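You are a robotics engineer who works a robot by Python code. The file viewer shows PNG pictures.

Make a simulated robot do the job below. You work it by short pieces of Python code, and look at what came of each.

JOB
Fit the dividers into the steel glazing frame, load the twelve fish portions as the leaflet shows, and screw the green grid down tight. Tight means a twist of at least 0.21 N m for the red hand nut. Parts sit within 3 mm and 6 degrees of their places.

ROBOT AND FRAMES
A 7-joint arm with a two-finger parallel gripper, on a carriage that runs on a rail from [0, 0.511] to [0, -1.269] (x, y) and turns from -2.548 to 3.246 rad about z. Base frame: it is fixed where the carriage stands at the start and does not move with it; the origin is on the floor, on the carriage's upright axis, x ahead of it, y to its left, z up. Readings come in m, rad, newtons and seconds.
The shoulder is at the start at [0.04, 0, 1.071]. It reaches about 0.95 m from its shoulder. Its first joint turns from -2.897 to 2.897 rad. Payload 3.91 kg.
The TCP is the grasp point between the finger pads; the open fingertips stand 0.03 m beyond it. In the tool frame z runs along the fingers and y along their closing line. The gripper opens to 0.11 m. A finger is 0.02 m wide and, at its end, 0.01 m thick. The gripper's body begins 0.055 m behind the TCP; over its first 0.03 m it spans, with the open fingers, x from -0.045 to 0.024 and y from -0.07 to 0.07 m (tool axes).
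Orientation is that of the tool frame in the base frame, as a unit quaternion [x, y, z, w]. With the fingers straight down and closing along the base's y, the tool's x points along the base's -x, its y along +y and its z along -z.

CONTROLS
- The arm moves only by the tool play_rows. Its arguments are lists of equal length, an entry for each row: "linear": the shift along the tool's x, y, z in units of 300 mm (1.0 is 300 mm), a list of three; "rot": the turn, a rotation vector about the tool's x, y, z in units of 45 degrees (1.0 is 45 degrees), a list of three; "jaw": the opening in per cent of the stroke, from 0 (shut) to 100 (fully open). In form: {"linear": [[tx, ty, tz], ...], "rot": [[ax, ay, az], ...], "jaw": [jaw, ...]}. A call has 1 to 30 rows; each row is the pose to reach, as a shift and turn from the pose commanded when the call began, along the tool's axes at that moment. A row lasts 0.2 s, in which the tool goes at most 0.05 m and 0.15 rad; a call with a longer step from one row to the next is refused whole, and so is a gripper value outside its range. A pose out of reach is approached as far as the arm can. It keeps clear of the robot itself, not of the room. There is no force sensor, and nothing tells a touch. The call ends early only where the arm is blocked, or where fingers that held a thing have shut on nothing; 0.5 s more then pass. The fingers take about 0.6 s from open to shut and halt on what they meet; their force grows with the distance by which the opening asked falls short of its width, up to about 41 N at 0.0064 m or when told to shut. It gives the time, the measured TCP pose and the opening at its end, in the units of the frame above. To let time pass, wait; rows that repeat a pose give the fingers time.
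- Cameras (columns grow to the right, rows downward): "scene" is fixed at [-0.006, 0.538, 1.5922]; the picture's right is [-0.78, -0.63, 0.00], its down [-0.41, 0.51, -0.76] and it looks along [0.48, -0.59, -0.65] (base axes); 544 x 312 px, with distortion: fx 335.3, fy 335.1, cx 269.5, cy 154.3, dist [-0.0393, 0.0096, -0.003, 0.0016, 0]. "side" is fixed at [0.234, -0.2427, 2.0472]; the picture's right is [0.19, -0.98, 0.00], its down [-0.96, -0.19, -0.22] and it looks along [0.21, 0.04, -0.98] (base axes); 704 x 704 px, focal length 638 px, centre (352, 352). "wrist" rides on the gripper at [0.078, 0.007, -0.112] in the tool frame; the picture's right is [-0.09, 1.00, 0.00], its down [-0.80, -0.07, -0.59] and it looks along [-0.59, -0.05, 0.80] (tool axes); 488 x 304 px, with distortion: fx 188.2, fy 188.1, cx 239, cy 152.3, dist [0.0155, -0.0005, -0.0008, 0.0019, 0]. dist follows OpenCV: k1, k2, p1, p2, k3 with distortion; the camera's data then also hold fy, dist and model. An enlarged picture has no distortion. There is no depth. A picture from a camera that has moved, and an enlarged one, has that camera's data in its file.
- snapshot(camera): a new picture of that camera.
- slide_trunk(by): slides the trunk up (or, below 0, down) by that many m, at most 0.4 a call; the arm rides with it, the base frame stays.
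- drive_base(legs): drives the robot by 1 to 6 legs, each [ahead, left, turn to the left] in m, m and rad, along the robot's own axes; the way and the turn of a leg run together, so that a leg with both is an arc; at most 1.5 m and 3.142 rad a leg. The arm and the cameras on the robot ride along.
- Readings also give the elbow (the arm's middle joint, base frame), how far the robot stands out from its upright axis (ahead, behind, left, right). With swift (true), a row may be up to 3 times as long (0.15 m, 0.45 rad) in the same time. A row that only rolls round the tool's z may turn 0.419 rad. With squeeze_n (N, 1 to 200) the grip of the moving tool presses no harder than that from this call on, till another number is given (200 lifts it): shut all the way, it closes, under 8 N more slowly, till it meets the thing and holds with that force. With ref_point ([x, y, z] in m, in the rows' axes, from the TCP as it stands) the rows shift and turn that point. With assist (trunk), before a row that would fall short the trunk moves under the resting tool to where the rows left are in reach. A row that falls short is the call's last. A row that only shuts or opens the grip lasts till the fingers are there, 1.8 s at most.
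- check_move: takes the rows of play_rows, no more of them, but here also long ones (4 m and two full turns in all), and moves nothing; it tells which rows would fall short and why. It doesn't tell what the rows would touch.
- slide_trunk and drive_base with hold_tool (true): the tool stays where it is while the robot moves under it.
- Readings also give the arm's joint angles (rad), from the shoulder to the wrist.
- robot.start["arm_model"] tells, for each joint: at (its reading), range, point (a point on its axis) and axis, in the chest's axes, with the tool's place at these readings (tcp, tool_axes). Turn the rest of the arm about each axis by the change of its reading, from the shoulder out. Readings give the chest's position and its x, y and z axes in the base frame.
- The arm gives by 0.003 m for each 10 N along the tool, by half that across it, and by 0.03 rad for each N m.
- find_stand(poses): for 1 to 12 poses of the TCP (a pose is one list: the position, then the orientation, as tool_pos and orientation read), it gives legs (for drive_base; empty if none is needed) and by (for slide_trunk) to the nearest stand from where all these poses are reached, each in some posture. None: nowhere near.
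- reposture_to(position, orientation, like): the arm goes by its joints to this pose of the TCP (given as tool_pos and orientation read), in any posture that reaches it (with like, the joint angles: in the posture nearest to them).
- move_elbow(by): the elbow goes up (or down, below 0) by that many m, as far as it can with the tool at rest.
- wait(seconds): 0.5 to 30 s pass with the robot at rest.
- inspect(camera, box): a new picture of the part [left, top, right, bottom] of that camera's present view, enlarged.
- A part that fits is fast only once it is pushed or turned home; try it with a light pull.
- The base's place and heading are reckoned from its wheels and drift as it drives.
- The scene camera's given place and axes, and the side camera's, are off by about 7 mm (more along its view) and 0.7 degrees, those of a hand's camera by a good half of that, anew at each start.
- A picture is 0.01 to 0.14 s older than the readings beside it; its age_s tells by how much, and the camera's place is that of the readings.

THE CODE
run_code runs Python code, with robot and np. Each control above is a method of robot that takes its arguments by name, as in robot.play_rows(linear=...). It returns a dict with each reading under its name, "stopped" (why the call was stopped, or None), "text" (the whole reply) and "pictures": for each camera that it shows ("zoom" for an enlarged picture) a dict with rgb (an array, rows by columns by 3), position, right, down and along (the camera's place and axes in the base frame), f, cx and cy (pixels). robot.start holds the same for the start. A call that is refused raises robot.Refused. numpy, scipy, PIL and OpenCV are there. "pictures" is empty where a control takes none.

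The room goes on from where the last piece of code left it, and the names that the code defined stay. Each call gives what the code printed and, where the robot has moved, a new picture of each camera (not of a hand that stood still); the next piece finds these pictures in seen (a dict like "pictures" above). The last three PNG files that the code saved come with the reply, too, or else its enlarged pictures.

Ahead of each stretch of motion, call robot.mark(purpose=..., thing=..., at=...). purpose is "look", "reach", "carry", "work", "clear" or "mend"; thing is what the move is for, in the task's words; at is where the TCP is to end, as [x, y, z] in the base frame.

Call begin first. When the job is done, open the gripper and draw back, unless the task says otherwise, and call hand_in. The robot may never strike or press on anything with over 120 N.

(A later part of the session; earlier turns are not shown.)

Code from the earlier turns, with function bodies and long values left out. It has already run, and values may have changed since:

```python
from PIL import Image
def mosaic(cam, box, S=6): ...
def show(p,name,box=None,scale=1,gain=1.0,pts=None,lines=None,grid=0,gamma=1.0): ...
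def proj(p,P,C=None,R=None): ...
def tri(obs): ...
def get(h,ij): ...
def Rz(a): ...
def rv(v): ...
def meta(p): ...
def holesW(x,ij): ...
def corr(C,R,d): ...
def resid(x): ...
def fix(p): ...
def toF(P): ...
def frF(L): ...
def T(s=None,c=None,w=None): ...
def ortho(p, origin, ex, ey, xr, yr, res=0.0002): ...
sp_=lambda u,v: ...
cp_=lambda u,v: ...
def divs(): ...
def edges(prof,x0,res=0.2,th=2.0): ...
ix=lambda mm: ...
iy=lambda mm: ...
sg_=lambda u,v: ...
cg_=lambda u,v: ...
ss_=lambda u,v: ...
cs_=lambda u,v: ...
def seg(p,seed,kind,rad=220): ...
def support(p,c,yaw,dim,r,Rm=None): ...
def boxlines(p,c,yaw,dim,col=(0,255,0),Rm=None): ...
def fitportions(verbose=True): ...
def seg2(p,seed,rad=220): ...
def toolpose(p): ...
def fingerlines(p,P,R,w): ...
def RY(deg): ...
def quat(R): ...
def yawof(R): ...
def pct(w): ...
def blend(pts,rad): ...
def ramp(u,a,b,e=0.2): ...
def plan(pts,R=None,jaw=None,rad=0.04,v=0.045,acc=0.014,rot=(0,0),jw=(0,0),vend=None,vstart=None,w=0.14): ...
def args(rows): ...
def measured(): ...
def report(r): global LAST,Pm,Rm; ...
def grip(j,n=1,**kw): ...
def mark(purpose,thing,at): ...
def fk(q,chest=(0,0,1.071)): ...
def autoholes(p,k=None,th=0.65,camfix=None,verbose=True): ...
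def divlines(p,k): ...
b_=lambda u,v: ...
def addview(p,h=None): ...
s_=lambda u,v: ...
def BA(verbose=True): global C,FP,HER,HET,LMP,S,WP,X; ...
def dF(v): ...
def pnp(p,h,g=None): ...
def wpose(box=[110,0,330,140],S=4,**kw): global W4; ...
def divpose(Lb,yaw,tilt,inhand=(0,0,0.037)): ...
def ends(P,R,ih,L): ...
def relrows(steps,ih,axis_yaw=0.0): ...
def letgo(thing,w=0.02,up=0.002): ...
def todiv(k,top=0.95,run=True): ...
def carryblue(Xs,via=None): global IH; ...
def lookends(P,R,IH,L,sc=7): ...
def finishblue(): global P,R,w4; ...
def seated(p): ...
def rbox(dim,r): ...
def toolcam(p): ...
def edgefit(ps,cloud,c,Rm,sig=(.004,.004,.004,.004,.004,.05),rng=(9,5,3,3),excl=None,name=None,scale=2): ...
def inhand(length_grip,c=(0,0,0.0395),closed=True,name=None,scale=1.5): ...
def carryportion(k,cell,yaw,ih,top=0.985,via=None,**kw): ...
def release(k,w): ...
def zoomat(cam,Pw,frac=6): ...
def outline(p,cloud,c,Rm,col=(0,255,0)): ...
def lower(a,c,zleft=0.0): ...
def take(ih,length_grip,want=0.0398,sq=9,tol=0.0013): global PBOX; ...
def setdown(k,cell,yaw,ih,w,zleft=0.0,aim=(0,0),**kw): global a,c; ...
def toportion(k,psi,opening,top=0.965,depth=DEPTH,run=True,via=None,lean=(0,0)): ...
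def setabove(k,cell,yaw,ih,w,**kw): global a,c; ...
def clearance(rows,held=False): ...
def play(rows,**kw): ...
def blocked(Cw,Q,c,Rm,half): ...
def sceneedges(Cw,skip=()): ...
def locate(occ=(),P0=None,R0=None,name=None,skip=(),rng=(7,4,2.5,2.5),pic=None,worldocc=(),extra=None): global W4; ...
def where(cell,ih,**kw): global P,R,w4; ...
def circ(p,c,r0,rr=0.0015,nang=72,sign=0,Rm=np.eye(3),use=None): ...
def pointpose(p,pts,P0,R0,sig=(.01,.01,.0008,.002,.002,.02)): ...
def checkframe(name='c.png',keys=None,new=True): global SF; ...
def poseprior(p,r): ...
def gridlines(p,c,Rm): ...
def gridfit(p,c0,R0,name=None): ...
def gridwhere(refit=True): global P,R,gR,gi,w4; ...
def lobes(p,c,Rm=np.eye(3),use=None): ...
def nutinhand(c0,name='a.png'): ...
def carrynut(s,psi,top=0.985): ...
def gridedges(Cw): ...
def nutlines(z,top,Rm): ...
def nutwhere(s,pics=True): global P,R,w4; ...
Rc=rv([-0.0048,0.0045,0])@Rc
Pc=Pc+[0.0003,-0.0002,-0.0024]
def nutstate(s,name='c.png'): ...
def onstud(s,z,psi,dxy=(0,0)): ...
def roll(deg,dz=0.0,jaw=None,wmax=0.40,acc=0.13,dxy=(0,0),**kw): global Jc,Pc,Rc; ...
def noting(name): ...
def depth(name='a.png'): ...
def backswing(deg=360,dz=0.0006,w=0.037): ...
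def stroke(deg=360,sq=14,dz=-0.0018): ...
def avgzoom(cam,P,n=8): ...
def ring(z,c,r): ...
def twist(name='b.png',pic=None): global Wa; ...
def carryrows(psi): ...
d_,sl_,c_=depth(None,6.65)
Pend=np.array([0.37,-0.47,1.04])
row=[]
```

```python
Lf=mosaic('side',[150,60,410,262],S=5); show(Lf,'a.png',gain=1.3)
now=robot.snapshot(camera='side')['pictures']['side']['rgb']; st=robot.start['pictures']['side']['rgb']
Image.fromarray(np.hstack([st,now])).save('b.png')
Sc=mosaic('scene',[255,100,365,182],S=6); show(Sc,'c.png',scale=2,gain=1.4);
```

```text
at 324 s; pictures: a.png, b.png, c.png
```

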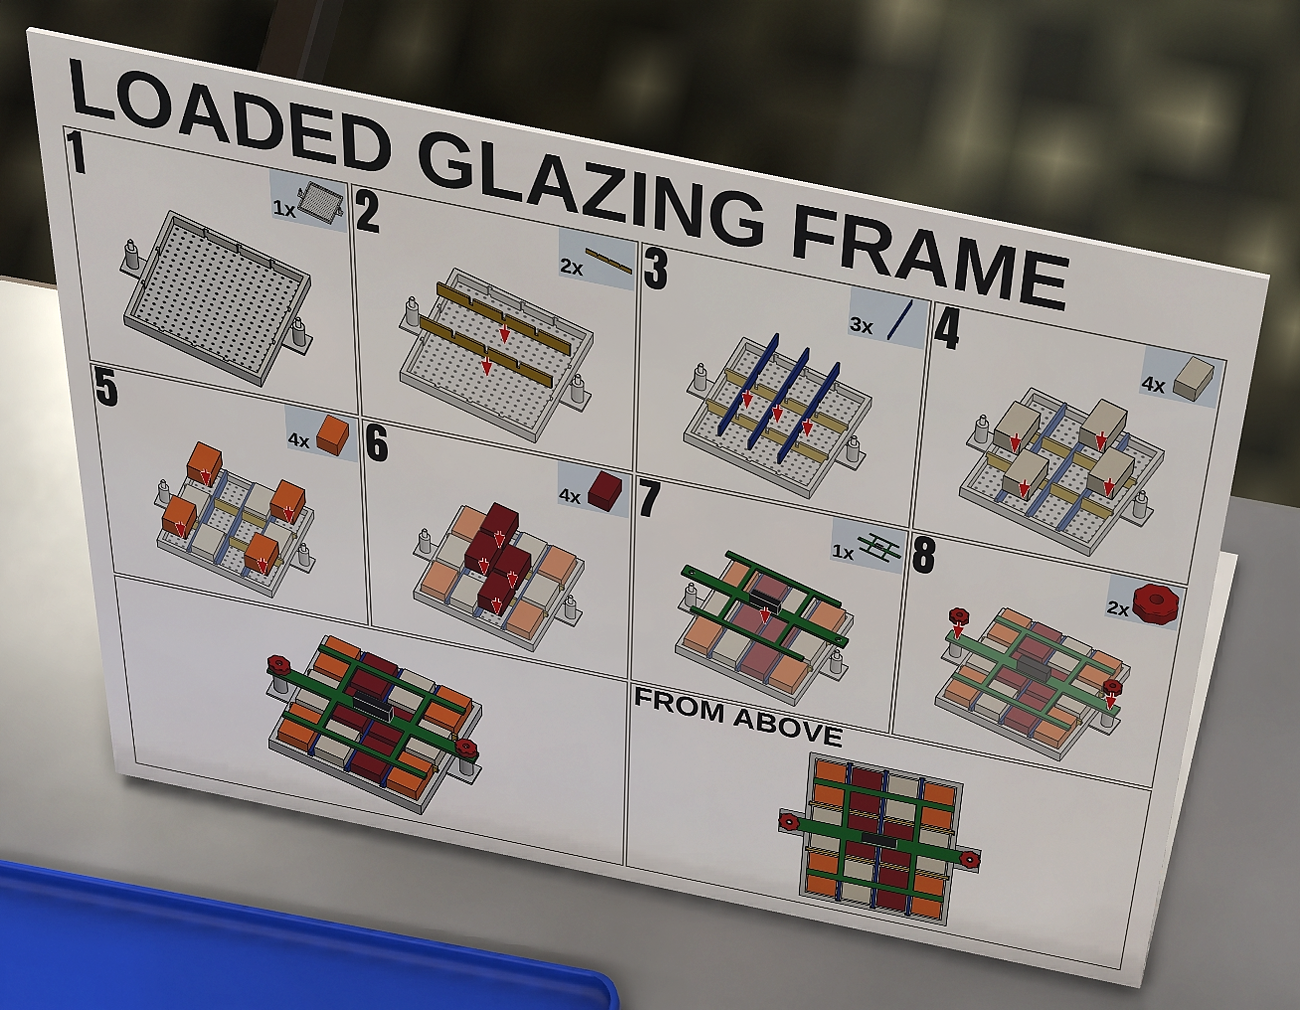

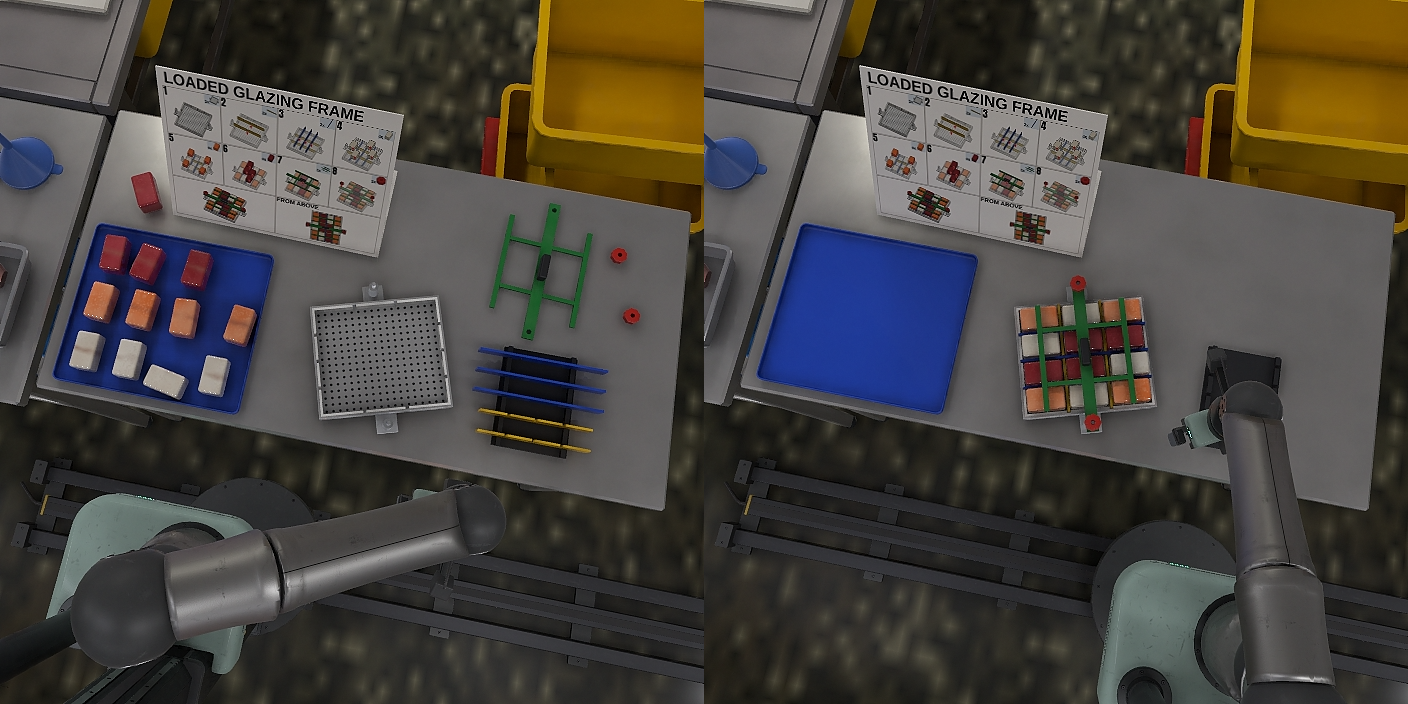

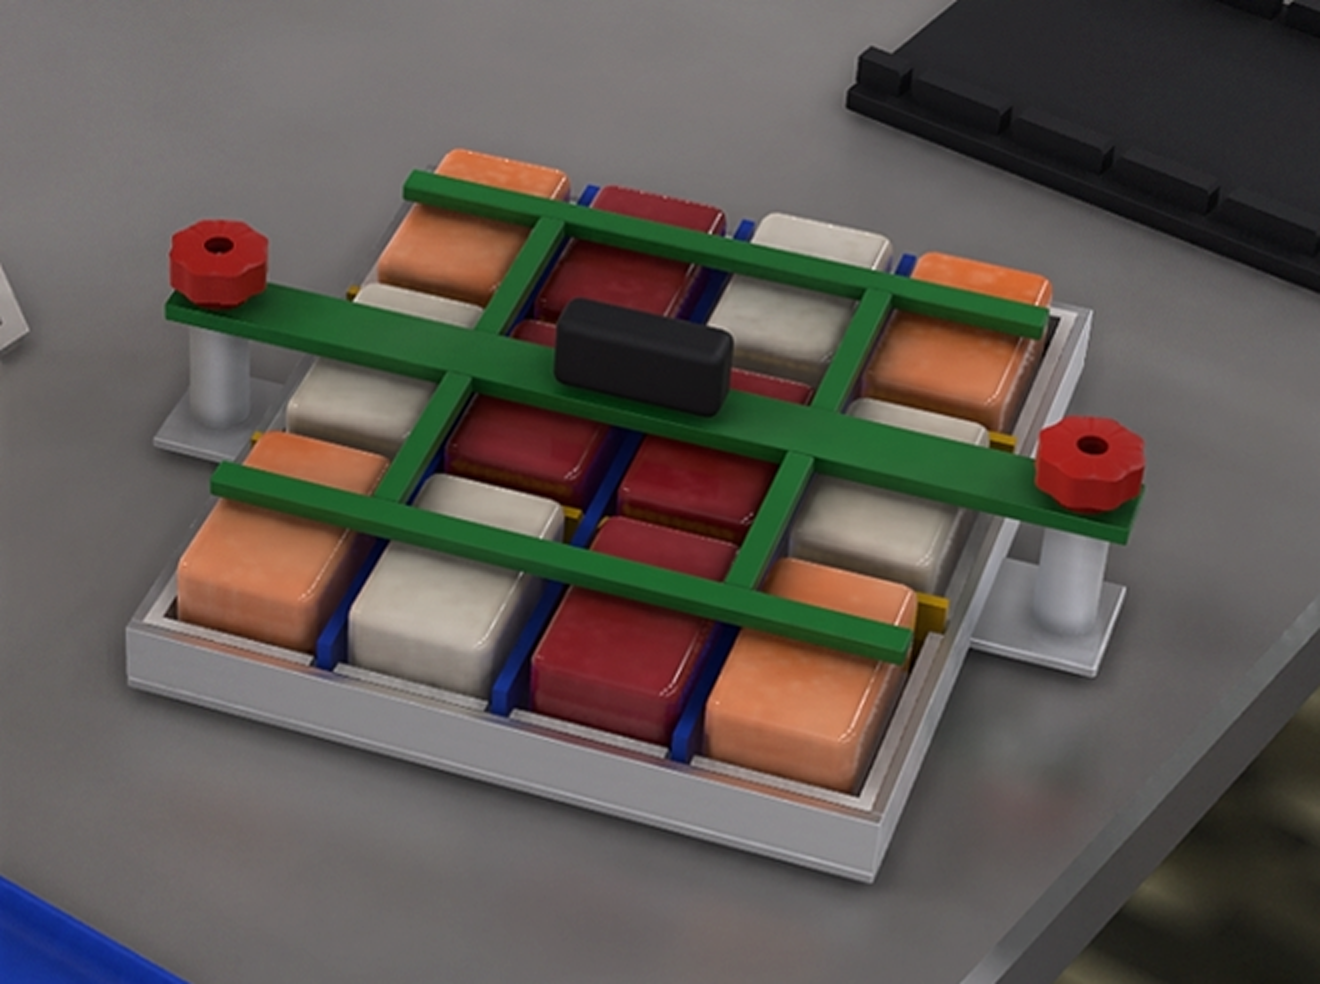

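Request:
hand_in()

```text
Handed in.
```

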